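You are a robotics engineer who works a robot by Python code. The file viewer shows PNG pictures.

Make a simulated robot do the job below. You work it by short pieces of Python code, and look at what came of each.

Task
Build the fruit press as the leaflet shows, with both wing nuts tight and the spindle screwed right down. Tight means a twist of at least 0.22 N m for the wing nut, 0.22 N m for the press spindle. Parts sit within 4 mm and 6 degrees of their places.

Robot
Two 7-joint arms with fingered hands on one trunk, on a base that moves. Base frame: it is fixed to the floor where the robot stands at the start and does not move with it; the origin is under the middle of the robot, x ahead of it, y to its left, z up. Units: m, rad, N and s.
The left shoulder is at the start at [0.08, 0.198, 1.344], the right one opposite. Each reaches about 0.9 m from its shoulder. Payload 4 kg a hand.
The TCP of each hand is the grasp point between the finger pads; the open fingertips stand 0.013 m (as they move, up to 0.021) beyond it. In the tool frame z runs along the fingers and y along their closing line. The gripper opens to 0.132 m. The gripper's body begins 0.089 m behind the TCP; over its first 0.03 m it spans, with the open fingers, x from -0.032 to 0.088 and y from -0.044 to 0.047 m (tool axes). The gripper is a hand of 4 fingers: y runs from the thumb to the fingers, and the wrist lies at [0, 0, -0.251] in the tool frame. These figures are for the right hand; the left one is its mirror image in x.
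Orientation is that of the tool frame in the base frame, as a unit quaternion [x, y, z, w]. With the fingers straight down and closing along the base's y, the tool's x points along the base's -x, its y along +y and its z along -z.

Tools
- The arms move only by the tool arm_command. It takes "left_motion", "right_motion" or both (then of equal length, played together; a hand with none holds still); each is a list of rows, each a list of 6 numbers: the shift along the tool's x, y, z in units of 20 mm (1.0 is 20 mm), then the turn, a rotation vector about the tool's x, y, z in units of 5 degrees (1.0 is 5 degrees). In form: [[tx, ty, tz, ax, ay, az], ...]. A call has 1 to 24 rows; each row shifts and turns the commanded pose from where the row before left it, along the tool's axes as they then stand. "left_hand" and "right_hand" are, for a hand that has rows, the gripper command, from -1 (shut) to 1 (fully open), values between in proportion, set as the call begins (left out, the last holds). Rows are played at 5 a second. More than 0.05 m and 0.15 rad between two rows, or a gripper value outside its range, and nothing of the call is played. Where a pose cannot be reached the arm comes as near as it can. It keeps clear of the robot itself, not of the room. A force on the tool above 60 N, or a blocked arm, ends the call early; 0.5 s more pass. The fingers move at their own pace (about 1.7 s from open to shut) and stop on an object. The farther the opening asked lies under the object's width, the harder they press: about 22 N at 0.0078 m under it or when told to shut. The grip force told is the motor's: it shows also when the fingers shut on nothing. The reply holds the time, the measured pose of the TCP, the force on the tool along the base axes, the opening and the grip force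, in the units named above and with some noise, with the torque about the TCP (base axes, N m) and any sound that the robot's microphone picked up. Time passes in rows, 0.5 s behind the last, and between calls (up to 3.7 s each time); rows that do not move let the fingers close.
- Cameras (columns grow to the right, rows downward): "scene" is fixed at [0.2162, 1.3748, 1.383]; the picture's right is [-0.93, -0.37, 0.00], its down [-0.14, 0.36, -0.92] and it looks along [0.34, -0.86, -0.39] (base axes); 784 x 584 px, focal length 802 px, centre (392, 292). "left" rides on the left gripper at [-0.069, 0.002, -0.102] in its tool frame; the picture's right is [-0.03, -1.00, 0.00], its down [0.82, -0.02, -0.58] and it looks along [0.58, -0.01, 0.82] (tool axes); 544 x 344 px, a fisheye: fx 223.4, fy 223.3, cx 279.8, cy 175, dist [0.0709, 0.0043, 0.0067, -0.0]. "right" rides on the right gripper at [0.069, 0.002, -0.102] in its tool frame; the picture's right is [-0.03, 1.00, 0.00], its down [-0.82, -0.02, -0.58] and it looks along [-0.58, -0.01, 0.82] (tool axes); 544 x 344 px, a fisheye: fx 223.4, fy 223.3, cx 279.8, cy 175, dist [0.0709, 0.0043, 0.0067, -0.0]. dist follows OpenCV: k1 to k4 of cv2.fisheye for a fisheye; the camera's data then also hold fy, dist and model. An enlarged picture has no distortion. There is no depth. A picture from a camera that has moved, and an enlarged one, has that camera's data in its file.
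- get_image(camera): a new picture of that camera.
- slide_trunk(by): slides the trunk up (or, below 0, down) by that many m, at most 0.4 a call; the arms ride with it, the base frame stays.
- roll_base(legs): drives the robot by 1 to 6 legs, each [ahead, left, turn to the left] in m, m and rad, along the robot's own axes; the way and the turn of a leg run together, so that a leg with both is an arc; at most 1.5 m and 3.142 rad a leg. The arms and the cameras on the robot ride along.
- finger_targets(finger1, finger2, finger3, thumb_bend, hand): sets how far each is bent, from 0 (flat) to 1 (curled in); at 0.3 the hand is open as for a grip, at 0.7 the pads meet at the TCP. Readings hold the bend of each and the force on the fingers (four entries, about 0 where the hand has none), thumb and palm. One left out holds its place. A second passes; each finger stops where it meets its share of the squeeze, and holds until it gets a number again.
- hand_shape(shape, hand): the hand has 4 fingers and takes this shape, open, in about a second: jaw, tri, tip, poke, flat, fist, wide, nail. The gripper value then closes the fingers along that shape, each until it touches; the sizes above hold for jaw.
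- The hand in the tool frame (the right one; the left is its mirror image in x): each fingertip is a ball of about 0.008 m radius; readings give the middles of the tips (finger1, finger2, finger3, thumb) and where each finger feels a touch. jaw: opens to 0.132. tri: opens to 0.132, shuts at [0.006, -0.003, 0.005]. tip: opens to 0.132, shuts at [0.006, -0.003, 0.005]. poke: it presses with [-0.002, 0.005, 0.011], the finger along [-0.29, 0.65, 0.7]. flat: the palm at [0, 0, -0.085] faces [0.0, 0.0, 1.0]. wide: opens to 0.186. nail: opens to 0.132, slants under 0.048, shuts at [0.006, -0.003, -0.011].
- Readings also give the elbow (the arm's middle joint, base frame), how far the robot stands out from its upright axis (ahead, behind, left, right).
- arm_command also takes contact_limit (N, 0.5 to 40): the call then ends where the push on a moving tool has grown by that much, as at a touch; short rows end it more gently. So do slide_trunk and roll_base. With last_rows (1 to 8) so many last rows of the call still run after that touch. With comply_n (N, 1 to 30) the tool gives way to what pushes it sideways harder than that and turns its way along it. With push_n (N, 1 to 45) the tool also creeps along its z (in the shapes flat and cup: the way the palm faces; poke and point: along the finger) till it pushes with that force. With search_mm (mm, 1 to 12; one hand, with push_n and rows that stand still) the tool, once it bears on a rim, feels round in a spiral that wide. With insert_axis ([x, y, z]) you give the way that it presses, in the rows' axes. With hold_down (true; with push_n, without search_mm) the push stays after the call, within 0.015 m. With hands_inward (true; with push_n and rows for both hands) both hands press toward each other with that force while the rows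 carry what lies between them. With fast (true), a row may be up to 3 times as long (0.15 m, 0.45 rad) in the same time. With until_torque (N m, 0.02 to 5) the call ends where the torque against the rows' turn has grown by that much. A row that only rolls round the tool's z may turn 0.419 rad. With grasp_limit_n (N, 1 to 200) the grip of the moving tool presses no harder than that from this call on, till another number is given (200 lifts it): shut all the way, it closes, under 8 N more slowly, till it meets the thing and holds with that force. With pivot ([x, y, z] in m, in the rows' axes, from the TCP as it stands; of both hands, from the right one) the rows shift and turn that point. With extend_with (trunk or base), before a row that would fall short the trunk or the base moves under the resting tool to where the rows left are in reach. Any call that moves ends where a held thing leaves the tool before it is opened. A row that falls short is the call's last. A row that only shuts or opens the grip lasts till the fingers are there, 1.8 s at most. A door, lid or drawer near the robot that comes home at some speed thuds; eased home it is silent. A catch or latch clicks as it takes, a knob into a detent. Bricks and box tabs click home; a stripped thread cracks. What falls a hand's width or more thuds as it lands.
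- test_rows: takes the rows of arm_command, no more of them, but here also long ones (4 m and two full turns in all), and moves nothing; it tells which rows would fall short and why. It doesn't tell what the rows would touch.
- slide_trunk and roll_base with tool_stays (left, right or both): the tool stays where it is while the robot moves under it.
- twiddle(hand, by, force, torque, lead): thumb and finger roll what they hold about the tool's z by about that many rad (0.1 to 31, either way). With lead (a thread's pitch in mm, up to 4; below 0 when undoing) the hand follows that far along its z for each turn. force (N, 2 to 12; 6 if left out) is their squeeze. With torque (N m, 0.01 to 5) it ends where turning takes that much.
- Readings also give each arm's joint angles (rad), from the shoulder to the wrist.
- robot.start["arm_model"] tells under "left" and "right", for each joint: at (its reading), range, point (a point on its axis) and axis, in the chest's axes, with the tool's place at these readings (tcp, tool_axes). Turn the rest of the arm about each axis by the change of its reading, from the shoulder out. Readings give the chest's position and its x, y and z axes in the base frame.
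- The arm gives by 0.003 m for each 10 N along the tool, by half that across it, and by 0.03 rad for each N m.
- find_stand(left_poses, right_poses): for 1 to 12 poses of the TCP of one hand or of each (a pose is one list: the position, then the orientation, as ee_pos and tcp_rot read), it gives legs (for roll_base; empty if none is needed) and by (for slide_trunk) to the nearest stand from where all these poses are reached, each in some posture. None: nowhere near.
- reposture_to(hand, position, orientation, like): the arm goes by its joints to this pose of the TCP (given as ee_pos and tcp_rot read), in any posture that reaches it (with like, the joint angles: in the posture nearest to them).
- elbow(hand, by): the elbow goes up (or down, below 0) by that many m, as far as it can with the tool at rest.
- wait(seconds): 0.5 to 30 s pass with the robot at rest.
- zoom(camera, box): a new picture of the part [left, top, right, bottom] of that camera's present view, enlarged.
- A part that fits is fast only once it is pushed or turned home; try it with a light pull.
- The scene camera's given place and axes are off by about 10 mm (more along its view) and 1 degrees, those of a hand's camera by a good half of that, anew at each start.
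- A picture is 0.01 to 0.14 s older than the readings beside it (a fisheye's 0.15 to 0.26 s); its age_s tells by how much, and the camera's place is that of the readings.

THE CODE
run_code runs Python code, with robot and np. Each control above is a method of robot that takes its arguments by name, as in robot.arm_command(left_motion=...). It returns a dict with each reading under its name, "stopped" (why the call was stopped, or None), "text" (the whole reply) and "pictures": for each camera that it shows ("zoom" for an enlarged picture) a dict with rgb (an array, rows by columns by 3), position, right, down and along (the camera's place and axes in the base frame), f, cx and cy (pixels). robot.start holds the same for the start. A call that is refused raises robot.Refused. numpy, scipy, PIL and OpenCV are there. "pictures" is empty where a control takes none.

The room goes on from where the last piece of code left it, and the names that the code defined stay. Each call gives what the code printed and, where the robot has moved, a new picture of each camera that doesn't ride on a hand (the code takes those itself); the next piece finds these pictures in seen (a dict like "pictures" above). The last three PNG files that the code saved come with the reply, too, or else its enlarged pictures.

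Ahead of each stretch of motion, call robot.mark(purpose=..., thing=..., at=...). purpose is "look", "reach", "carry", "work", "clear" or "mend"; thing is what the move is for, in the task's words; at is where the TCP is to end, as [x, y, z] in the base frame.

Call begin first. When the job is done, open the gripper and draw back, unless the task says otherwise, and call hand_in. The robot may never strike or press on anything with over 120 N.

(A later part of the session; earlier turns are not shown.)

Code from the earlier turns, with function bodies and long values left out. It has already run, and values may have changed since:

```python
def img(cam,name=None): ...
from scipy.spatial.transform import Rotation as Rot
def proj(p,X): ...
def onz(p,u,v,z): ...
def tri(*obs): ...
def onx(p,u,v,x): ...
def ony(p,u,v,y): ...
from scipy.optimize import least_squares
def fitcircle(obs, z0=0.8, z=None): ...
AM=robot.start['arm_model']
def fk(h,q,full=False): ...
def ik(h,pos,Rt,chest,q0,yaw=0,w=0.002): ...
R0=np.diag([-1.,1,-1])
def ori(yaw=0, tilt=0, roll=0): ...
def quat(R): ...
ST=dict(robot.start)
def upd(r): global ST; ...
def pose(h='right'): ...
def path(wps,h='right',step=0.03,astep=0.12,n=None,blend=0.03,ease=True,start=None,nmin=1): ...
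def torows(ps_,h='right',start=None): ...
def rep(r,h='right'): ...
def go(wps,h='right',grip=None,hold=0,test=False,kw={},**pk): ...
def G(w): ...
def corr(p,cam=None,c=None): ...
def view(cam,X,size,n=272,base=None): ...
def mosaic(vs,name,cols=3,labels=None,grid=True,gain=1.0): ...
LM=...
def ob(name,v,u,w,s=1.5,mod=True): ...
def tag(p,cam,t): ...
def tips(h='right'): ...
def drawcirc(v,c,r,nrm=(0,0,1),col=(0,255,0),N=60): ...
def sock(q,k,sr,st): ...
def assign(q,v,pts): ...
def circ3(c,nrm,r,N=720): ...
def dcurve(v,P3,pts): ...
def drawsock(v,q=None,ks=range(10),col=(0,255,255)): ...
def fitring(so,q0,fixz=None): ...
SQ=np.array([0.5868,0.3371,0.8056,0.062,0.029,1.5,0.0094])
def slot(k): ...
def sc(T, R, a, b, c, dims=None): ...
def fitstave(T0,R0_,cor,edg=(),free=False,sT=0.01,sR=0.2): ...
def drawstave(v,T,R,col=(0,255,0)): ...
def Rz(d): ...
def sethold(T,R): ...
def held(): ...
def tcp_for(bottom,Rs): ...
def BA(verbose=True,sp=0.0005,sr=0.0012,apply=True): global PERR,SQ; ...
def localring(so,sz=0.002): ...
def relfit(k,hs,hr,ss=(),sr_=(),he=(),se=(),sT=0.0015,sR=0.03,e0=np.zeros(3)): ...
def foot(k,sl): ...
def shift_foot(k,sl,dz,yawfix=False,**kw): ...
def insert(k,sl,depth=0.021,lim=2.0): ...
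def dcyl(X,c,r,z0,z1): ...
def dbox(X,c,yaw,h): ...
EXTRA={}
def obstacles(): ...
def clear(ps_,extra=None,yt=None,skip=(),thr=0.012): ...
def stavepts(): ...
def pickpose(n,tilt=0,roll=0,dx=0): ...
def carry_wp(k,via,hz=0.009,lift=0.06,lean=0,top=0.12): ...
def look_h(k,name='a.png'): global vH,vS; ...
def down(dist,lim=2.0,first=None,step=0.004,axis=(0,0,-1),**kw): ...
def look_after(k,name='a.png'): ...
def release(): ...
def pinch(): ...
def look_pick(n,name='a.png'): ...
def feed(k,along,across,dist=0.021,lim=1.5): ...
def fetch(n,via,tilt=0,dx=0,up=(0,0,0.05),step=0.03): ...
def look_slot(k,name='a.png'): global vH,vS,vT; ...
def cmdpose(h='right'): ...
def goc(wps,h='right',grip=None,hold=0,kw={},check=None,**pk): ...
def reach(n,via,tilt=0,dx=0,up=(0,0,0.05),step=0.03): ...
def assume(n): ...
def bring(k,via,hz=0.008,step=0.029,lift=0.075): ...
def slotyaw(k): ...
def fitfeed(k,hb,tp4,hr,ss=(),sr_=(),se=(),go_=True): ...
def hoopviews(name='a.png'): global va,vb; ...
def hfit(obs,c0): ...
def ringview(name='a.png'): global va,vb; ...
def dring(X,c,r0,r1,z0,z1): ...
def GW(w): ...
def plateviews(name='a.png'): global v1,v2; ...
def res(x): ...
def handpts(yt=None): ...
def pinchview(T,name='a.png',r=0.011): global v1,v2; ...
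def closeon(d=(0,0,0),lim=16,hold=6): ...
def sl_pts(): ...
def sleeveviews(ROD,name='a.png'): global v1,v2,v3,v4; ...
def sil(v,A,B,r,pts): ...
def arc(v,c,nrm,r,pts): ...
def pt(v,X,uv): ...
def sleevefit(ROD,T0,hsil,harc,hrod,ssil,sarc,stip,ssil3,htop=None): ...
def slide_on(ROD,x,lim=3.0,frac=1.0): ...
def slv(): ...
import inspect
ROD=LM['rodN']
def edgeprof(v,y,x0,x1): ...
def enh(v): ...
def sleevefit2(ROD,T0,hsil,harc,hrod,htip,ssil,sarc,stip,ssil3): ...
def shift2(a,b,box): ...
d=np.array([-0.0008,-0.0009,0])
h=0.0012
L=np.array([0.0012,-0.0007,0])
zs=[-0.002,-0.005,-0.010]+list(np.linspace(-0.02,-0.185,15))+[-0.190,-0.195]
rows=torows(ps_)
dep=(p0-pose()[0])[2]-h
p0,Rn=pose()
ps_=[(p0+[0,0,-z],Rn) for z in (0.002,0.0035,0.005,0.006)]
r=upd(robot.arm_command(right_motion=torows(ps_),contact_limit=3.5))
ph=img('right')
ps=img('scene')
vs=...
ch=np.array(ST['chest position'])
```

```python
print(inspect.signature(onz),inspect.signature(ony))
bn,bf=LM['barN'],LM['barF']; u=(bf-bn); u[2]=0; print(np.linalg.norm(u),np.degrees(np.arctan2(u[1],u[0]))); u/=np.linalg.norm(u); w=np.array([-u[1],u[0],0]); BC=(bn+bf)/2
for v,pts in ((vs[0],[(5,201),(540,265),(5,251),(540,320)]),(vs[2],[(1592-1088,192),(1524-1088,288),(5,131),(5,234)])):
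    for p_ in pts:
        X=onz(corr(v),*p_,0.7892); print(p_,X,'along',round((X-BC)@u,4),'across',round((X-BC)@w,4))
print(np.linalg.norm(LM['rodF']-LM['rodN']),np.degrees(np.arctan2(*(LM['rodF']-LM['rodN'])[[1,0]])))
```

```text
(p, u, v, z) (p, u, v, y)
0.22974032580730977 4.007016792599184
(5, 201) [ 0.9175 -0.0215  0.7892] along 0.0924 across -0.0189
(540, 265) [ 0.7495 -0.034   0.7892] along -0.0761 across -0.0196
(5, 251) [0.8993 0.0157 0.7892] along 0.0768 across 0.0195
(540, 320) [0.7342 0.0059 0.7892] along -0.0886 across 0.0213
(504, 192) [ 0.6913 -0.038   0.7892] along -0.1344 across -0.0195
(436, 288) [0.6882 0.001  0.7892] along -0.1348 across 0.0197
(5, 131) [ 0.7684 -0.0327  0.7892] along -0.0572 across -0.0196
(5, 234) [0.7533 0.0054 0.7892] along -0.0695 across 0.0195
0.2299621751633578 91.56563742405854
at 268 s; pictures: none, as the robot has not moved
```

```python
ch0=np.array([0.1223,0.2026,1.343]); rg=np.array(AM['right']['range'])
def marg(pos,R,dz,q0=None,ch0=ch0):
    best=None
    for q_ in ([q0] if q0 is not None else [np.array([-0.65,-0.34,0.81,1.52,2.23,2.05,0.]),np.array([-0.15,0.375,0.304,1.173,2.55,1.77,0.]),np.array([-0.65,-0.36,1.52,1.2,1.67,2.7,0])]):
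        q,e,a=ik('right',np.array(pos),R,ch0+[0,0,dz],q_); m=np.minimum(q-rg[:,0],rg[:,1]-q)[:6]
        if best is None or (e<5e-4,m.min())>(best[1]<5e-4,best[2]): best=(q.round(2),round(e,4),round(m.min(),2),int(m.argmin())+1)
    return best
for dz in (0.08,0.04,0,-0.05,-0.10):
    print('dz',dz)
    for n,pos,R in (('bar hover',(0.587,0.337,1.0),ori(91.5,8)),('nutN',(0.59,0.2224,1.0),ori(60,0)),('nutF',(0.584,0.452,1.0),ori(60,0)),('spin top',(0.587,0.337,1.07),ori(60,0)),('spin pick',(0.90,0.093,0.865),ori(4,25)),('spin lift',(0.90,0.093,0.96),ori(4,25)),('nut1',(0.5088,-0.2346,0.785),ori(0,0))):
        print('   ',n,marg(pos,R,dz))
```

```text
dz 0.08
    bar hover (array([-0.66,  0.26,  0.56,  1.13,  2.38,  2.36, -0.21]), np.float64(0.0), np.float64(0.48), 5)
    nutN (array([-0.51, -0.06,  0.99,  0.99,  2.18,  2.46,  0.08]), np.float64(0.0), np.float64(0.4), 6)
    nutF (array([-0.86,  0.82,  0.15,  0.75,  2.41,  2.13,  0.65]), np.float64(0.0), np.float64(0.45), 5)
    spin top (array([-0.71,  0.28,  0.9 ,  0.81,  2.05,  2.63,  0.14]), np.float64(0.0), np.float64(0.23), 6)
    spin pick (array([-0.14,  1.03, -0.21,  0.34,  2.86,  0.76,  1.5 ]), np.float64(0.0256), np.float64(0.0), 5)
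    spin lift (array([-0.14,  1.03, -0.11,  0.51,  2.79,  1.17,  1.33]), np.float64(0.0002), np.float64(0.07), 5)
    nut1 (array([0.66, 0.08, 0.17, 1.22, 2.59, 1.78, 0.36]), np.float64(0.0), np.float64(0.27), 5)
dz 0.04
    bar hover (array([-0.66,  0.15,  0.94,  0.86,  2.37,  2.37, -0.22]), np.float64(0.0), np.float64(0.49), 5)
    nutN (array([-0.51, -0.07,  1.1 ,  0.95,  2.05,  2.63, -0.06]), np.float64(0.0), np.float64(0.23), 6)
    nutF (array([-0.86,  0.8 ,  0.24,  0.78,  2.31,  2.29,  0.55]), np.float64(0.0), np.float64(0.55), 5)
    spin top (array([-0.71,  0.27,  1.11,  0.63,  2.01,  2.68,  0.1 ]), np.float64(0.0), np.float64(0.18), 6)
    spin pick (array([-0.14,  1.09, -0.2 ,  0.34,  2.86,  0.88,  1.43]), np.float64(0.0115), np.float64(0.0), 5)
    spin lift (array([-0.14,  0.93,  0.  ,  0.67,  2.72,  1.39,  1.25]), np.float64(0.0001), np.float64(0.14), 5)
    nut1 (array([0.66, 0.02, 0.25, 1.33, 2.5 , 1.95, 0.27]), np.float64(0.0), np.float64(0.36), 5)
dz 0
    bar hover (array([-0.66,  0.17,  1.02,  0.84,  2.26,  2.52, -0.32]), np.float64(0.0), np.float64(0.34), 6)
    nutN (array([-0.51, -0.1 ,  1.34,  0.77,  2.01,  2.68, -0.1 ]), np.float64(0.0), np.float64(0.18), 6)
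    nutF (array([-0.86,  0.75,  0.5 ,  0.61,  2.26,  2.35,  0.51]), np.float64(0.0001), np.float64(0.51), 6)
    spin top (array([-0.71,  0.31,  1.28,  0.43,  1.98,  2.71,  0.07]), np.float64(0.0), np.float64(0.15), 6)
    spin pick (array([-0.14,  1.1 , -0.13,  0.36,  2.83,  1.04,  1.37]), np.float64(0.0011), np.float64(0.03), 5)
    spin lift (array([-0.14,  0.9 ,  0.07,  0.76,  2.66,  1.54,  1.18]), np.float64(0.0001), np.float64(0.2), 5)
    nut1 (array([ 0.66, -0.03,  0.35,  1.4 ,  2.41,  2.13,  0.17]), np.float64(0.0), np.float64(0.45), 5)
dz -0.05
    bar hover (array([-0.66,  0.18,  1.21,  0.68,  2.18,  2.63, -0.4 ]), np.float64(0.0), np.float64(0.23), 6)
    nutN (array([-0.51, -0.08,  1.56,  0.56,  1.92,  2.78, -0.19]), np.float64(0.0), np.float64(0.08), 6)
    nutF (array([-0.86,  0.79,  0.55,  0.61,  2.12,  2.54,  0.37]), np.float64(0.0001), np.float64(0.32), 6)
    spin top (array([-0.71,  0.41,  1.43,  0.18,  1.96,  2.74,  0.05]), np.float64(0.0001), np.float64(0.12), 6)
    spin pick (array([-0.14,  0.94, -0.01,  0.66,  2.73,  1.36,  1.26]), np.float64(0.0001), np.float64(0.14), 5)
    spin lift (array([-0.14,  0.91,  0.13,  0.82,  2.59,  1.71,  1.11]), np.float64(0.0), np.float64(0.27), 5)
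    nut1 (array([ 0.66, -0.19,  0.72,  1.27,  2.32,  2.26,  0.09]), np.float64(0.0), np.float64(0.54), 5)
dz -0.1
    bar hover (array([-0.66,  0.24,  1.41,  0.44,  2.14,  2.67, -0.44]), np.float64(0.0001), np.float64(0.19), 6)
    nutN (array([-0.51,  0.02,  1.66,  0.4 ,  1.84,  2.86, -0.26]), np.float64(0.0114), np.float64(0.0), 3)
    nutF (array([-0.86,  0.84,  0.67,  0.48,  2.04,  2.65,  0.28]), np.float64(0.0), np.float64(0.21), 6)
    spin top (array([-0.71,  0.55,  1.48,  0.03,  1.84,  2.86, -0.06]), np.float64(0.0007), np.float64(0.0), 6)
    spin pick (array([-0.14,  0.9 ,  0.07,  0.77,  2.65,  1.56,  1.18]), np.float64(0.0001), np.float64(0.21), 5)
    spin lift (array([-0.14,  0.94,  0.18,  0.85,  2.52,  1.86,  1.04]), np.float64(0.0), np.float64(0.34), 5)
    nut1 (array([ 0.66, -0.31,  1.04,  1.14,  2.25,  2.38,  0.01]), np.float64(0.0), np.float64(0.49), 6)
at 268 s; pictures: none, as the robot has not moved
```

```python
pc,Rc=cmdpose()
robot.mark(purpose='clear',thing='second spacer sleeve',at=[0.572,0.218,0.995])
ps_=[(pc,Rc)]*2+[(pc+[0,0,z],Rc) for z in (0.004,0.02,0.045,0.07,0.085)]
print(clear(ps_,yt=[0.029]*4,skip=('rodN','sleeve2')))
r=upd(robot.arm_command(right_motion=torows(ps_,start=(pc,Rc)),right_hand=GW(0.040))); rep(r)
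BC=np.array([0.8241,-0.0092,0.780]); Rb=ori(4,10); PB=BC-Rb@[0,0,0.005]
robot.mark(purpose='reach',thing='crossbar',at=[float(v) for v in PB])
EXTRA['spindle']=lambda X:dcyl(X,np.array([0.905,0.093,0]),0.035,0.76,0.88)
r=goc([(np.array([0.66,0.135,0.99]),ori(3,18)),(PB+[-0.015,0.01,0.10],Rb),(PB+[0,0,0.07],Rb)],grip=GW(0.062),step=0.035,check=dict(min=5,yt=[0.039]*4))
ph=img('right','h.png')
vs=[view('right',X,s,n=544,base=ph) for X,s in (((0.8243,-0.009,0.79),0.10),((0.905,0.093,0.85),0.12))]
vs[0]=drawcirc(drawcirc(vs[0],LM['bush'],0.017),LM['bush'],0.0065)
mosaic(vs,'a.png',cols=2,gain=1.2)
```

```text
7 rows; close to: {'basket': (6.3, 'row', 1, 'hand')}
{'basket': (6.3, 'row', 1, 'hand')}
t=270.9 stop=None pos=[0.5669 0.2194 0.996 ] ypr=[  1.97 -21.9    0.09] F=[0.1, 0.3, -0.1] T=[0.0, 0.0, 0.05] w=0.0395 ff=0.0 q=[-0.65 -0.37  1.06  1.5   2.02  2.37  1.21] chest=[0.1224, 0.2024, 1.3471]
   >> right joints allow a turn about the tool's z of: [2.269, -4.363]
13 rows; close to: {'rodN': (3.2, 'row', 3, 'hand')}
Traceback (most recent call last):
  File "code149", line 10, in <module>
    r=goc([(np.array([0.66,0.135,0.99]),ori(3,18)),(PB+[-0.015,0.01,0.10],Rb),(PB+[0,0,0.07],Rb)],grip=GW(0.062),step=0.035,check=dict(min=5,yt=[0.039]*4))
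  File "code77", line 15, in goc
    thr=check.pop('min',2); c=clear(ps_,**check); assert not c or min(v[0] for v in c.values())>thr,c
                                                         ^^^^^^^^^^^^^^^^^^^^^^^^^^^^^^^^^^^^^^^^^^
AssertionError: {'rodN': (3.2, 'row', 3, 'hand')}
at 271 s; pictures: scene
```

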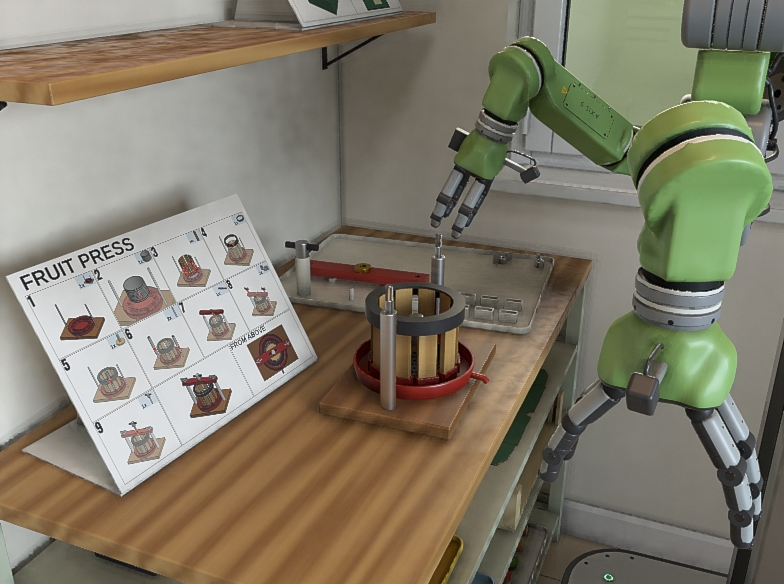

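```python
r=goc([(np.array([0.625,0.17,1.02]),ori(3,19)),(PB+[-0.015,0.01,0.11],Rb),(PB+[0,0,0.07],Rb)],grip=GW(0.062),step=0.035,check=dict(min=8,yt=[0.039]*4))
ph=img('right','h.png')
vs=[view('right',X,s,n=544,base=ph) for X,s in (((0.8243,-0.009,0.79),0.10),((0.905,0.093,0.85),0.12))]
vs[0]=drawcirc(drawcirc(vs[0],LM['bush'],0.017),LM['bush'],0.0065)
mosaic(vs,'a.png',cols=2,gain=1.2)
```

```text
13 rows; close to: {}
t=274.1 stop=None pos=[ 0.8233 -0.0083  0.8548] ypr=[ 3.9  -9.99  0.12] F=[-0.3, 0.1, 0.0] T=[0.0, -0.01, 0.0] w=0.061 ff=0.0 q=[0.03 0.74 0.24 0.54 2.68 1.61 0.99] chest=[0.1237, 0.2007, 1.3422]
   >> right joints allow a turn about the tool's z of: [1.92, -4.014]
   target [ 0.8232 -0.0093  0.8549]
at 274 s; pictures: scene, h.png, a.png
```

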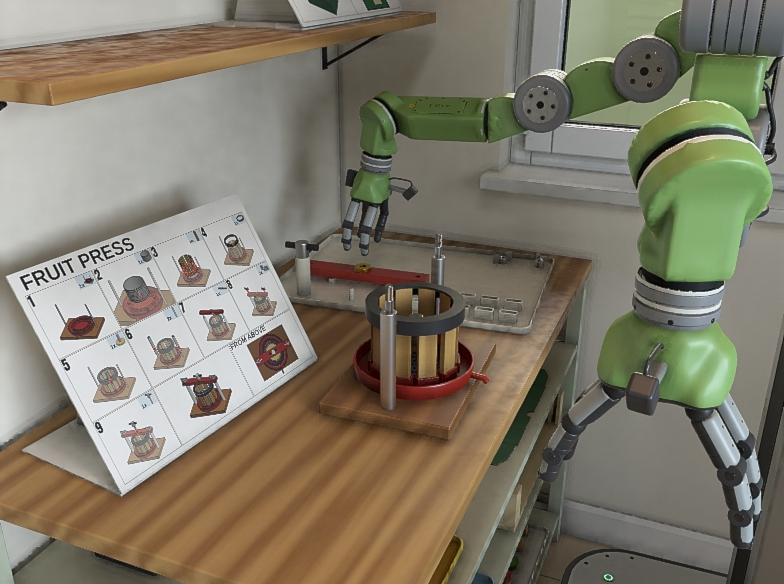

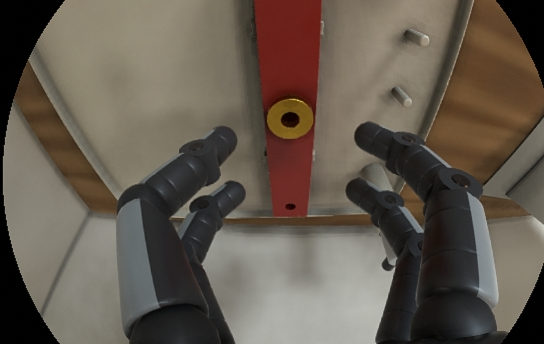

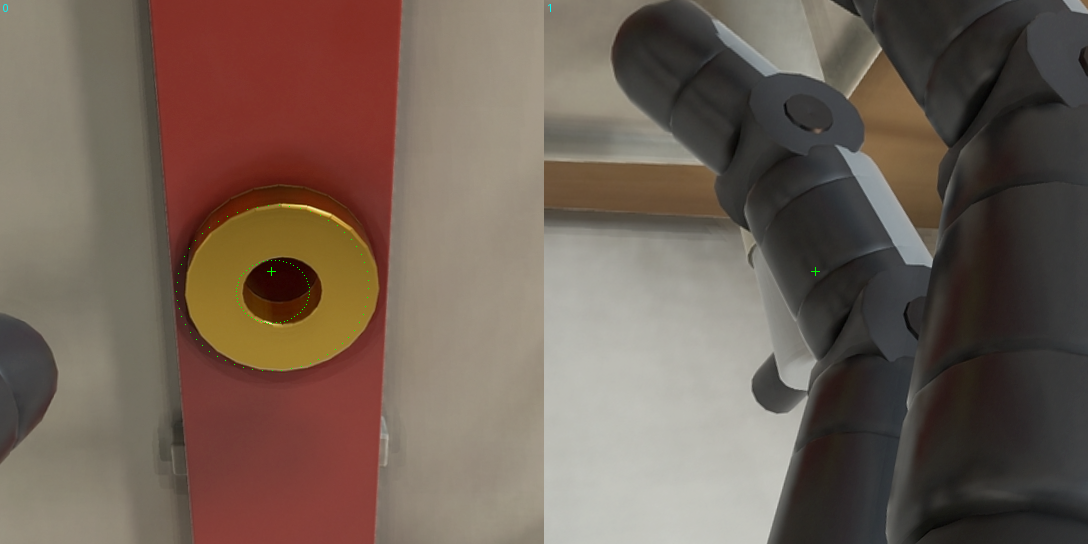

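```python
r=upd(robot.slide_trunk(by=-0.0698)); rep(r); print(tips())
assert abs(tips()[:,2].mean()-0.780)<0.003
r=closeon(lim=30,hold=4); print(tips())
ph=img('right'); ps=img('scene')
vs=[view('right',LM['bush'],0.10,n=544,base=ph),view('scene',LM['bush']-[0,0,0.01],0.10,n=544,base=ps),view('right',LM['barF'],0.06,n=544,base=ph)]
vs=[drawcirc(drawcirc(drawcirc(v,LM['bush'],0.017),LM['bush'],0.007),LM['barF'],0.006) for v in vs]
mosaic(vs,'a.png',cols=3,gain=1.2)
```

```text
t=275.5 stop=None pos=[ 0.8245 -0.0081  0.7852] ypr=[ 3.91 -9.98  0.  ] F=[-0.8, -1.1, -0.7] T=[0.03, 0.0, 0.01] w=0.061 ff=0.1 q=[0.03 0.74 0.23 0.55 2.68 1.61 0.99] chest=[0.1224, 0.2003, 1.2711]
[[ 0.8048  0.0292  0.7771]
 [ 0.8402  0.0323  0.7844]
 [ 0.8456 -0.0451  0.7824]
 [ 0.8106 -0.0469  0.7773]]
t=278.1 stop=None pos=[ 0.8235 -0.0071  0.7841] ypr=[ 3.9  -9.99  0.12] F=[-0.2, -1.1, 0.1] T=[0.02, 0.02, 0.02] w=0.035 ff=22.0 q=[0.03 0.74 0.24 0.55 2.68 1.61 0.99] chest=[0.1229, 0.2001, 1.2711]
   >> right joints allow a turn about the tool's z of: [1.92, -4.014]
[[0.0175, 0.0246, 0.0057], [-0.018, 0.0255, 0.0049], [-0.0177, -0.0246, 0.0053], [0.0173, -0.0252, 0.0053]] [20.5, 19.1, 20.2, 0.0, 20.5, 0.0] [[0.0186, 0.0197, 0.0063], [-0.0175, 0.0192, 0.0047], [-0.0177, -0.0198, 0.0047], [0.0186, -0.0202, 0.0042]]
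[[ 0.8056  0.0163  0.7755]
 [ 0.8403  0.0196  0.7824]
 [ 0.8435 -0.0304  0.7819]
 [ 0.8091 -0.0333  0.7758]]
at 278 s; pictures: scene, a.png
```

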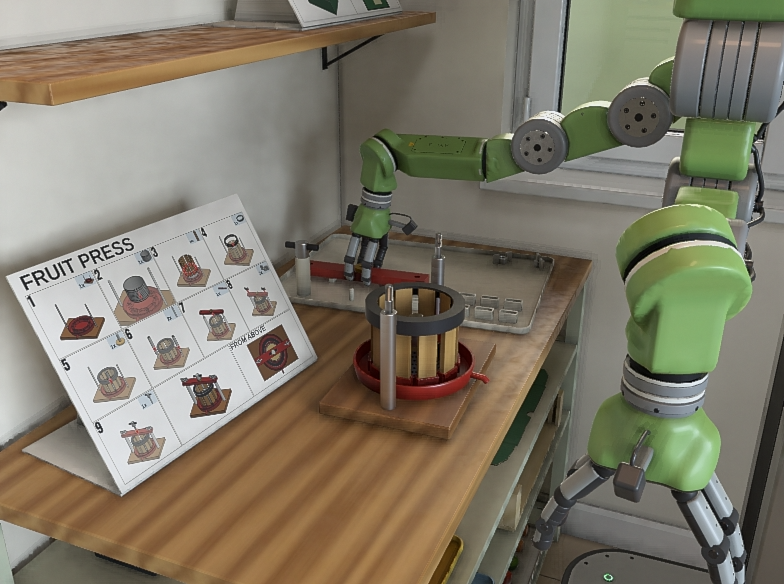

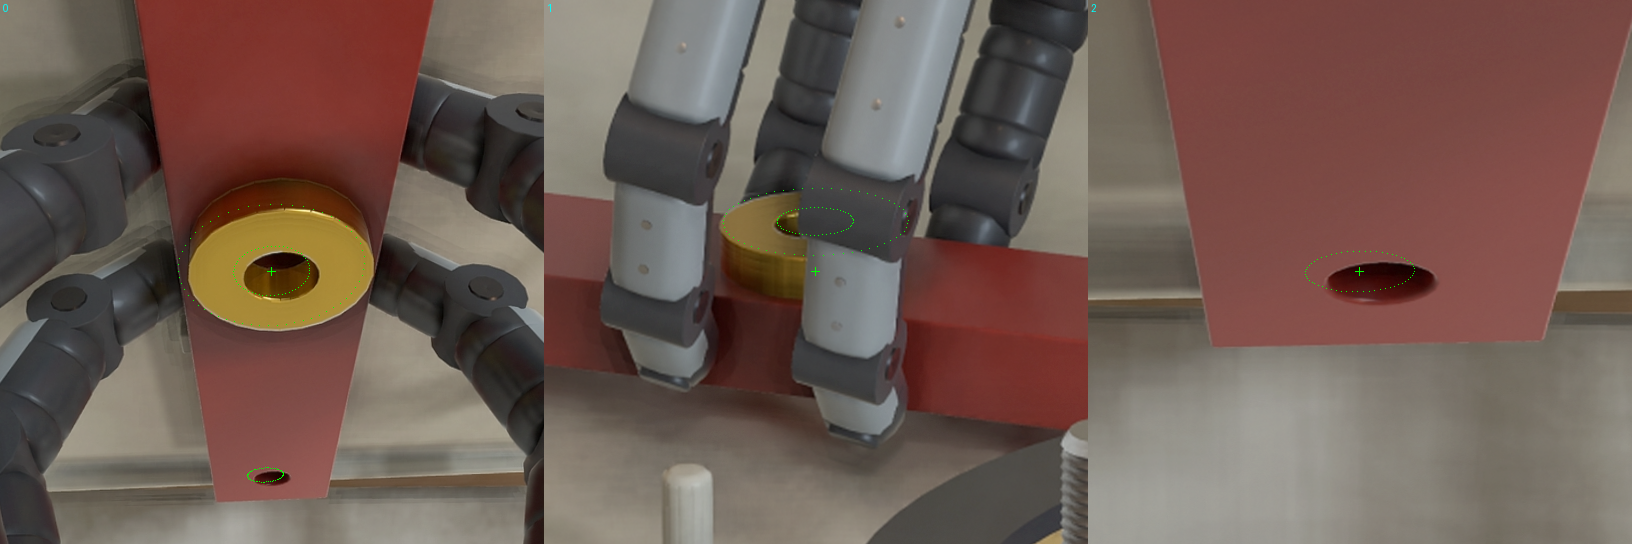

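```python
pg,Rg=pose(); ang=np.radians(3.95)
Bw=np.array([0.8243,-0.0071,0.7892]); Bf=np.stack([[np.cos(ang),np.sin(ang),0],[-np.sin(ang),np.cos(ang),0],[0,0,1.]],1)
BT=Rg.T@(Bw-pg); BR=Rg.T@Bf
def bar_pts(): return np.array([np.r_[BT+BR@[a,b,-0.009],0.009] for a in np.linspace(-0.126,0.126,15) for b in (-0.011,0.011)])
RC=(LM['rodN']+LM['rodF'])/2; YAW=91.57
Rt=Rot.from_euler('z',YAW,degrees=True).as_matrix()@BR.T; Pt=np.r_[RC[:2],0.9715+0.008+0.018]-Rt@BT; print(Pt,Rot.from_matrix(Rt@R0.T).as_euler('ZYX',degrees=True))
robot.mark(purpose='carry',thing='crossbar',at=[float(v) for v in Pt-[0,0,0.049]])
r=upd(robot.slide_trunk(by=0.10)); rep(r); print(r['right_finger forces'],r['right_fingertips'])
r=goc([(np.array([0.73,0.02,0.965]),ori(25,10)),(np.array([0.625,0.24,1.03]),ori(78,10)),(Pt+[0,0,0.035],Rt),(Pt,Rt)],step=0.03,astep=0.11,hold=1,check=dict(min=5,extra=bar_pts()))
print(r['right_finger forces'],r['right_fingertips'])
```

```text
[0.587  0.3366 0.9924] [91.5198 -9.9882  0.1193]
t=279.9 stop=None pos=[ 0.8228 -0.0087  0.8846] ypr=[ 3.9  -9.99  0.12] F=[0.7, 0.0, -4.6] T=[0.01, 0.02, 0.01] w=0.035 ff=22.4 q=[0.03 0.72 0.28 0.53 2.68 1.62 0.99] chest=[0.1232, 0.2009, 1.3703]
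[20.6, 19.4, 20.1, 0.0, 20.1, 0.1] [[0.0175, 0.0246, 0.0057], [-0.018, 0.0255, 0.0049], [-0.0177, -0.0246, 0.0053], [0.0173, -0.0252, 0.0053]]
19 rows; close to: {'rodN': (9.3, 'row', 19, 'held'), 'rodF': (9.3, 'row', 19, 'held'), 'shelf': (7.5, 'row', 4, 'hand')}
t=284.0 stop=None pos=[0.5894 0.3356 0.991 ] ypr=[91.68 -9.74  0.34] F=[0.3, -0.4, -5.0] T=[0.02, -0.03, 0.02] w=0.035 ff=22.1 q=[-0.63  0.11  1.01  0.83  2.42  2.34 -0.21] chest=[0.1228, 0.2008, 1.3704]
   >> right joints allow a turn about the tool's z of: [3.491, -2.967]
   target [0.587  0.3366 0.9924]
[20.3, 19.0, 19.4, 0.1, 20.1, 0.0] [[0.0175, 0.0246, 0.0057], [-0.018, 0.0255, 0.0049], [-0.0177, -0.0246, 0.0053], [0.0173, -0.0252, 0.0053]]
at 284 s; pictures: scene
```

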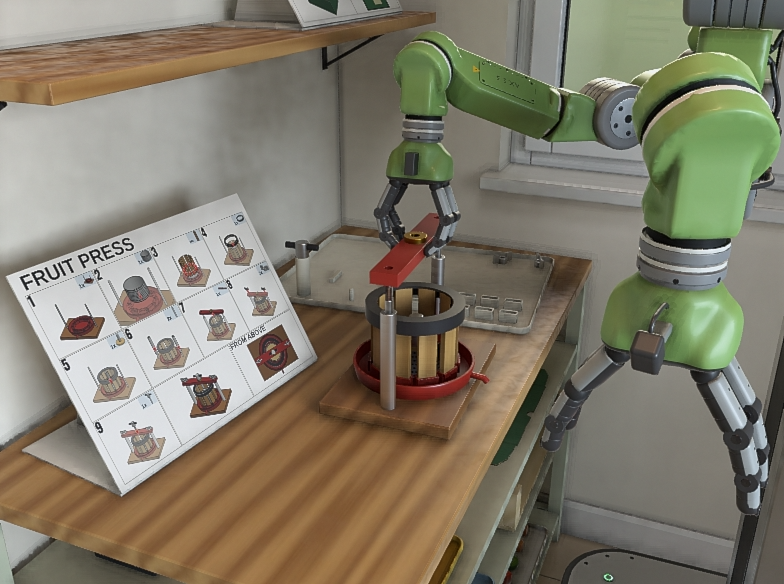

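```python
def barpose():
    p,R=pose(); return p+R@BT,R@BR
def drawpts(v,X,col=(0,255,0)):
    v=dict(v); a=v['rgb'].copy(); uv=proj(corr(v),np.array(X))
    for u_,w_ in uv:
        if 0<=u_<a.shape[1]-1 and 0<=w_<a.shape[0]-1: a[int(round(w_)),int(round(u_))]=col
    v['rgb']=a; return v
def baredges(c,F):
    cs=np.array([[i*0.1346,j*0.0198,k] for i in(-1,1) for j in(-1,1) for k in(0,-0.018)]); E=[]
    for a in range(8):
        for b in range(a):
            if (cs[a]!=cs[b]).sum()==1: E+=[cs[a]+(cs[b]-cs[a])*t for t in np.linspace(0,1,int(np.linalg.norm(cs[a]-cs[b])/0.001))]
    return c+np.array(E)@F.T
def barviews(name='a.png',draw=True,c=None,F=None):
    global BV
    if c is None: c,F=barpose()
    ph=img('right'); ps=img('scene')
    BV=[view('scene',LM['rodF']+[0,0,0.008],0.075,n=544,base=ps),view('scene',LM['rodN']+[0,0,0.0],0.075,n=544,base=ps),view('scene',c+[0,0,0.002],0.06,n=544,base=ps),
        view('right',LM['rodF']+[0,0,0.012],0.07,n=544,base=ph),view('right',c,0.07,n=544,base=ph),view('right',c-F[:,0]*0.07,0.1,n=544,base=ph)]
    out=[]
    for v in BV:
        if draw:
            v=drawpts(v,baredges(c,F))
            for s in(-1,1): v=drawcirc(v,c+F[:,0]*s*0.115,0.006,F[:,2])
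            v=drawcirc(v,c+F[:,2]*0.008,0.007,F[:,2])
            for k in('rodN','rodF'): v=drawcirc(drawcirc(v,LM[k],0.004,col=(0,255,255)),np.r_[LM[k][:2],0.9305],0.011,col=(0,255,255))
        out.append(v)
    mosaic(out,name,cols=3,gain=1.3,grid=False); print('c',c,'ends-rods',(c+F[:,0]*0.115-LM['rodF'])*1000,(c-F[:,0]*0.115-LM['rodN'])*1000)
barviews()
```

```text
c [0.5894 0.3364 0.9961] ends-rods [ 2.0582 -0.9645 24.1188] [ 2.87   -0.9766 25.0114]
at 284 s; pictures: a.png
```

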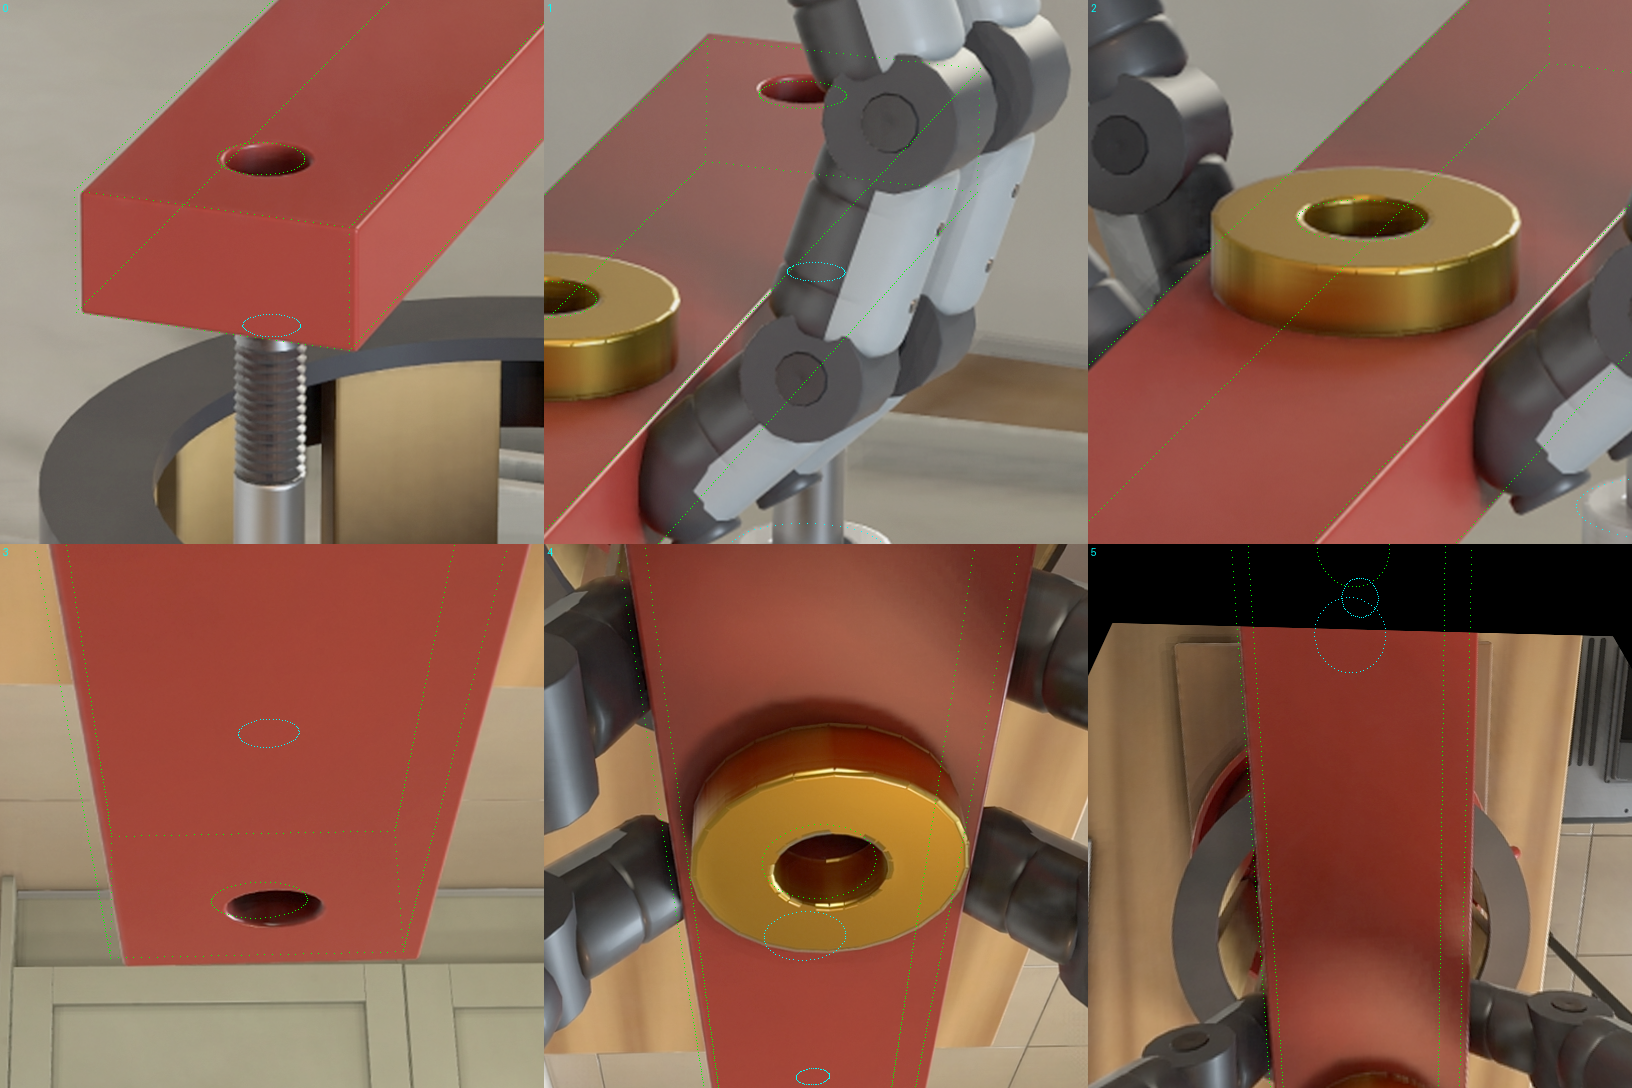

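```python
p,R=pose()
for v,P_,R_ in ((vs[0],pg,Rg),(BV[4],p,R)):
    print(R_.T@(v['position']-P_), R_.T@(corr(v)['position']-P_), R_.T@(v['raw']['position']-P_))
ph=img('right','h.png')
HV=[view('right',np.r_[SQ[:2],0.901],0.19,n=800,base=ph),view('scene',np.r_[SQ[:2],0.901],0.19,n=800)]
mosaic([drawcirc(drawcirc(v,np.r_[SQ[:2],0.901],0.0755),np.r_[SQ[:2],0.901],0.0585) for v in HV],'a.png',cols=2,gain=1.3,grid=False)
```

```text
[ 0.0685 -0.0067 -0.0991] [ 0.0685 -0.0067 -0.0991] [ 0.0687  0.0006 -0.1033]
[ 0.0691 -0.0051 -0.0998] [ 0.0691 -0.0051 -0.0998] [ 0.0693  0.0022 -0.104 ]
at 284 s; pictures: h.png, a.png
```

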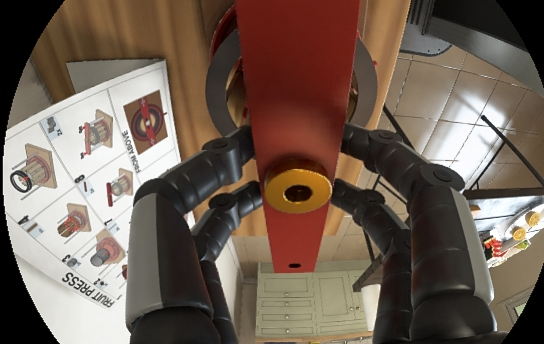

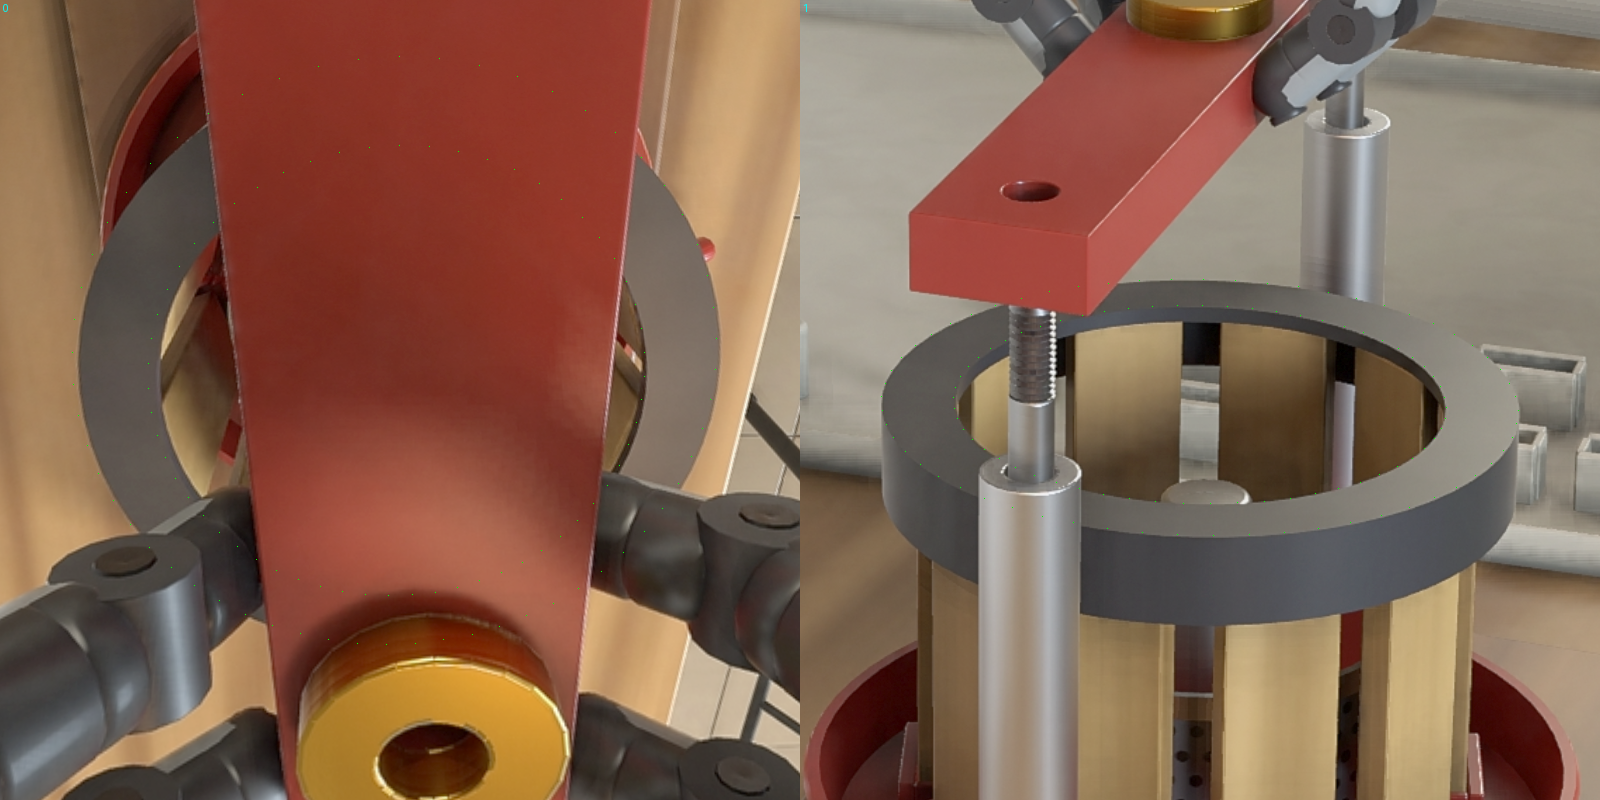

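```python
c0,F0=barpose(); Z=np.array([0,0,1.])
def barres(x):
    c=c0+x[:3]; F=Rot.from_rotvec(x[3:6]).as_matrix()@F0; e=x[6:9]; H=np.r_[SQ[:2]+x[9:11],0.901+x[11]]; ro,ri,Lh,Wh,Th=x[12:17]+[0.0755,0.0585,0.1346,0.0198,0.018]
    B=lambda a,b,k:c+F@[a,b,k]
    out=[pt(BV[0],B(Lh,-Wh,0),(81,194)),pt(BV[0],B(Lh,Wh,0),(355,229)),pt(BV[0],B(Lh,-Wh,-Th),(83,312)),pt(BV[0],B(Lh,Wh,-Th),(356,351)),pt(BV[0],B(0.115,0,0),(266,159)),
         pt(BV[1],B(-Lh,-Wh,0),(165,34)),pt(BV[1],B(-0.115,0,0),(258,89)),pt(BV[2],B(0,0,0.008),(276,216)),
         pt(BV[3],B(0.115,0,0)-e,(274,364)),pt(BV[3],B(Lh,-Wh,0)-e,(125,421)),pt(BV[3],B(Lh,Wh,0)-e,(418,414)),pt(BV[4],B(0,0,0.008)-e,(286,326)),
         arc(HV[0],H-e,Z,ro,[(207,126),(130,205),(79,365),(100,470),(135,530),(640,152),(700,250),(720,355),(688,485)]),arc(HV[0],H-e,Z,ri,[(217,237),(161,380),(200,490),(622,278),(646,370),(617,468)]),
         arc(HV[1],H,Z,ro,[(82,405),(400,281),(719,410),(400,536)]),arc(HV[1],H,Z,ri,[(157,402),(400,306),(645,408),(400,504)])]
    return np.r_[np.concatenate(out)/3e-4,x[:3]/0.002,x[3:6]/0.01,e/0.002,x[9:11]/0.0008,x[11]/0.0004,x[12:17]/0.0005]
s=least_squares(barres,np.zeros(17),x_scale=1e-3); x=s.x
cov=np.linalg.inv(s.jac.T@s.jac); print((x*1000).round(2)); print((np.sqrt(np.diag(cov))*1000).round(2)); print(s.fun.round(1))
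cB=c0+x[:3]; FB=Rot.from_rotvec(x[3:6]).as_matrix()@F0
print('F end',(cB+FB@[0.115,0,-0.018]-LM['rodF'])*1000,'N end',(cB+FB@[-0.115,0,-0.018]-LM['rodN'])*1000,'normal',FB[:,2])
```

```text
[-0.62  0.37  0.53 -2.14  2.75  3.99  0.97 -0.77 -0.07 -0.57  0.4  -0.19  0.1  -1.09  0.4  -0.02 -0.14]
[0.23 0.59 0.24 1.15 5.02 1.06 0.23 0.59 0.37 0.22 0.53 0.26 0.14 0.13 0.32 0.12 0.25]
[-0.4 -1.   0.1 -0.6 -0.5  0.5 -0.3 -0.3  0.5 -0.4 -0.6 -0.2  0.3  0.4 -0.   0.5  0.3 -0.9  0.7 -0.8 -0.5 -0.3  0.5  1.   0.4  1.1  0.1 -1.3 -2.
 -1.3  2.3  1.1 -2.8 -1.1  0.7  5.1  0.4 -0.7  1.9 -0.1  0.7  0.6  0.8 -1.6 -1.6 -1.5 -0.9 -0.3  0.2  0.3 -0.2  0.3  0.4  0.5 -0.4 -0.  -0.7  0.5
 -0.5  0.2 -2.2  0.8 -0.  -0.3]
F end [ 0.8592 -0.7288  6.4154] N end [ 2.5926 -0.7081  7.7789] normal [0.0065 0.0066 1.    ]
at 284 s; pictures: none, as the robot has not moved
```

```python
def barmove(cB,FB,h,level=1.0):
    """pose that puts the bar's underside h above the rod tops"""
    p,R=pose(); Ft=Rot.from_euler('z',YAW,degrees=True).as_matrix(); rv=Rot.from_matrix(Ft@FB.T).as_rotvec(); rv[:2]*=level; D=Rot.from_rotvec(rv).as_matrix()
    b=cB+FB@[0,0,-0.018]; return np.r_[RC[:2],0.9715+h]+D@(p-b),D@R
BT=R.T@(cB-p); BR=R.T@FB
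p1,R1=barmove(cB,FB,0.002,0.8); print(p1-p)
ps_=path([(p1,R1)],n=3)
r=upd(robot.arm_command(right_motion=torows(ps_))); rep(r); print(pose()[0]-p)
barviews()
```

```text
[-0.0018  0.0006 -0.0051]
t=285.7 stop=None pos=[0.5841 0.3368 0.987 ] ypr=[ 91.13 -10.39   0.06] F=[0.5, 0.0, -5.5] T=[0.0, 0.0, 0.01] w=0.0349 ff=21.8 q=[-0.64  0.09  1.    0.86  2.44  2.32 -0.18] chest=[0.1225, 0.2012, 1.3704]
   >> right joints allow a turn about the tool's z of: [3.316, -2.967]
[-0.0053  0.0012 -0.004 ]
c [0.5835 0.3379 0.9926] ends-rods [-3.1454  0.5677 21.7241] [-3.7973  0.5158 20.4899]
at 286 s; pictures: scene, a.png
```

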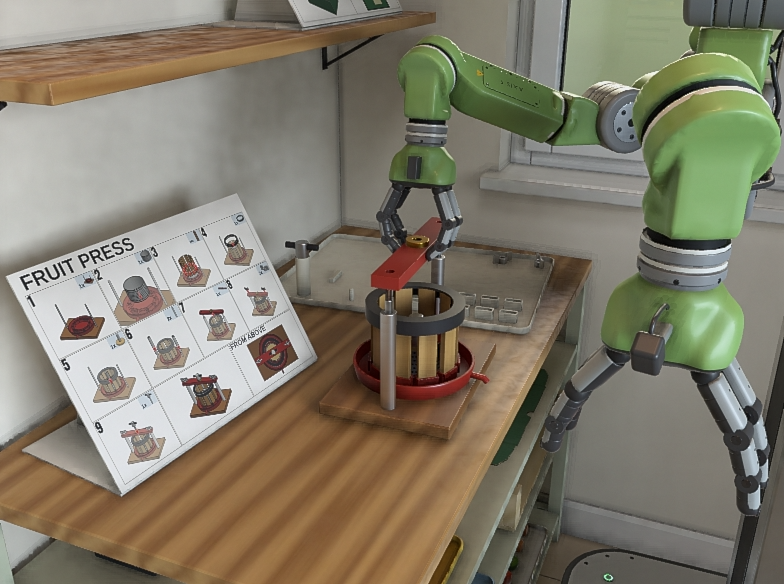

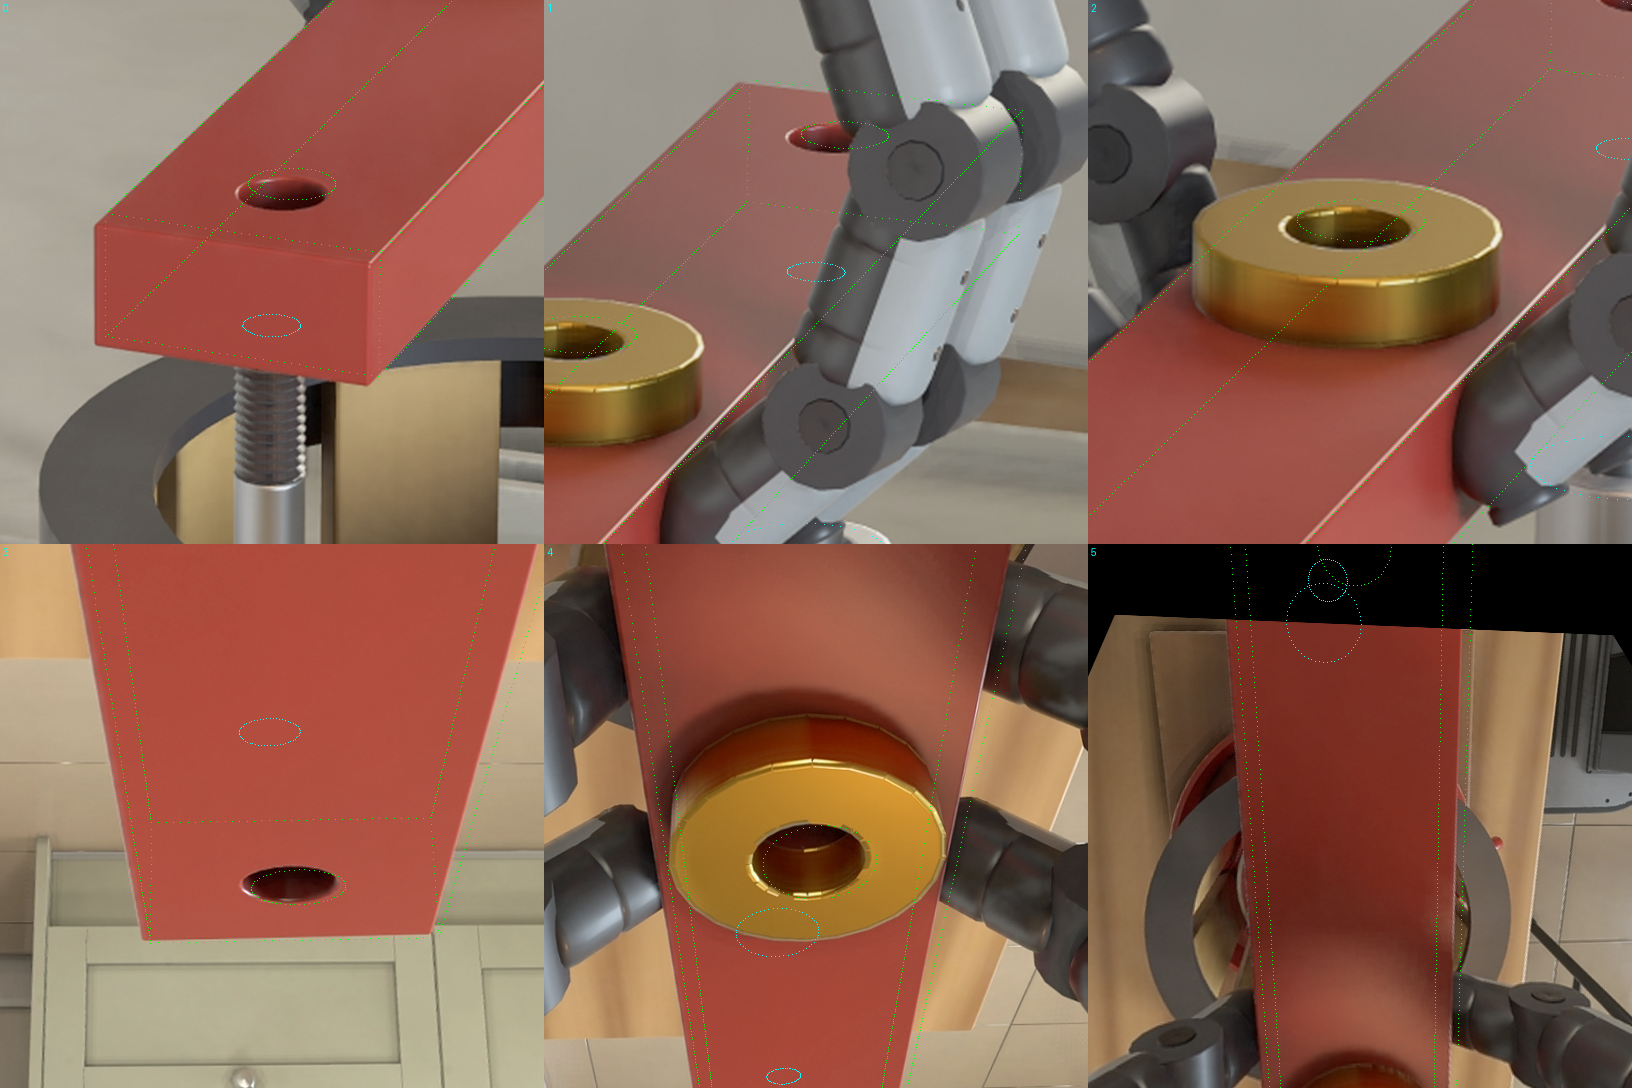

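```python
def barfit(P,hoop):
    global cB,FB
    c0,F0=barpose()
    def res(x):
        c=c0+x[:3]; F=Rot.from_rotvec(x[3:6]).as_matrix()@F0; e=x[6:9]; H=np.r_[SQ[:2]+[-0.00057,0.0004],0.9008]; ro,ri,Lh,Wh,Th=0.0756,0.0574,0.135,0.0198,0.0179
        B=lambda a,b,k:c+F@[a,b,k]
        X=[(0,B(Lh,-Wh,0)),(0,B(Lh,Wh,0)),(0,B(Lh,-Wh,-Th)),(0,B(Lh,Wh,-Th)),(0,B(0.115,0,0)),(1,B(-Lh,-Wh,0)),(1,B(-0.115,0,0)),(2,B(0,0,0.008)),(3,B(0.115,0,0)-e),(3,B(Lh,-Wh,0)-e),(3,B(Lh,Wh,0)-e),(4,B(0,0,0.008)-e)]
        out=[pt(BV[i],X_,(u_[0]%544,u_[1]%544)) for (i,X_),u_ in zip(X,P) if u_]
        if hoop: out.append(arc(BV[5],H-e,Z,ro,hoop))
        return np.r_[np.concatenate(out)/3e-4,x[:3]/0.002,x[3:6]/0.01,(e-[0.0005,-0.0005,0])/0.0015]
    s=least_squares(res,np.zeros(9),x_scale=1e-3); x=s.x; print((x*1000).round(2),(np.sqrt(np.diag(np.linalg.inv(s.jac.T@s.jac)))*1000).round(2)); print(s.fun.round(1))
    cB=c0+x[:3]; FB=Rot.from_rotvec(x[3:6]).as_matrix()@F0
    print('F end',(cB+FB@[0.115,0,-0.018]-LM['rodF'])*1000,'N end',(cB+FB@[-0.115,0,-0.018]-LM['rodN'])*1000,'normal',FB[:,2])
barfit([(95,226),(370,262),(95,344),(370,385),(283,194),(739,82),(831,137),(1347,227),(290,884),(144,939),(431,934),(809,861)],[(1229,779),(1175,835),(1145,925),(1160,985),(1197,1031),(1461,801),(1495,850),(1511,915),(1500,975)])
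print(cmdpose()[0],Rot.from_matrix(cmdpose()[1]@R0.T).as_euler('ZYX',degrees=True))
```

```text
[ 1.09  1.77 -0.35 -2.19  5.88  1.36  0.5   0.55  0.83] [0.14 0.31 0.15 1.01 4.94 0.92 0.1  0.18 0.22]
[-1.2 -1.3 -1.  -0.8 -0.6  0.5 -1.2 -0.6 -1.1 -1.4 -0.8 -0.1  0.3  0.4 -0.7 -0.1  1.6 -1.5  1.7 -1.5  1.2 -1.   1.8  0.6 -1.5  2.  -2.3  1.   7.8
  2.2  2.5 -1.5 -3.9  0.5  0.9 -0.2 -0.2  0.6  0.1  0.   0.7  0.6]
F end [-2.3503  2.3818  3.1444] N end [-2.694   2.3358  2.3803] normal [ 0.0078 -0.0027  1.    ]
[0.5856 0.3368 0.9872] [ 91.1648 -10.2711  -0.1695]
at 286 s; pictures: scene
```

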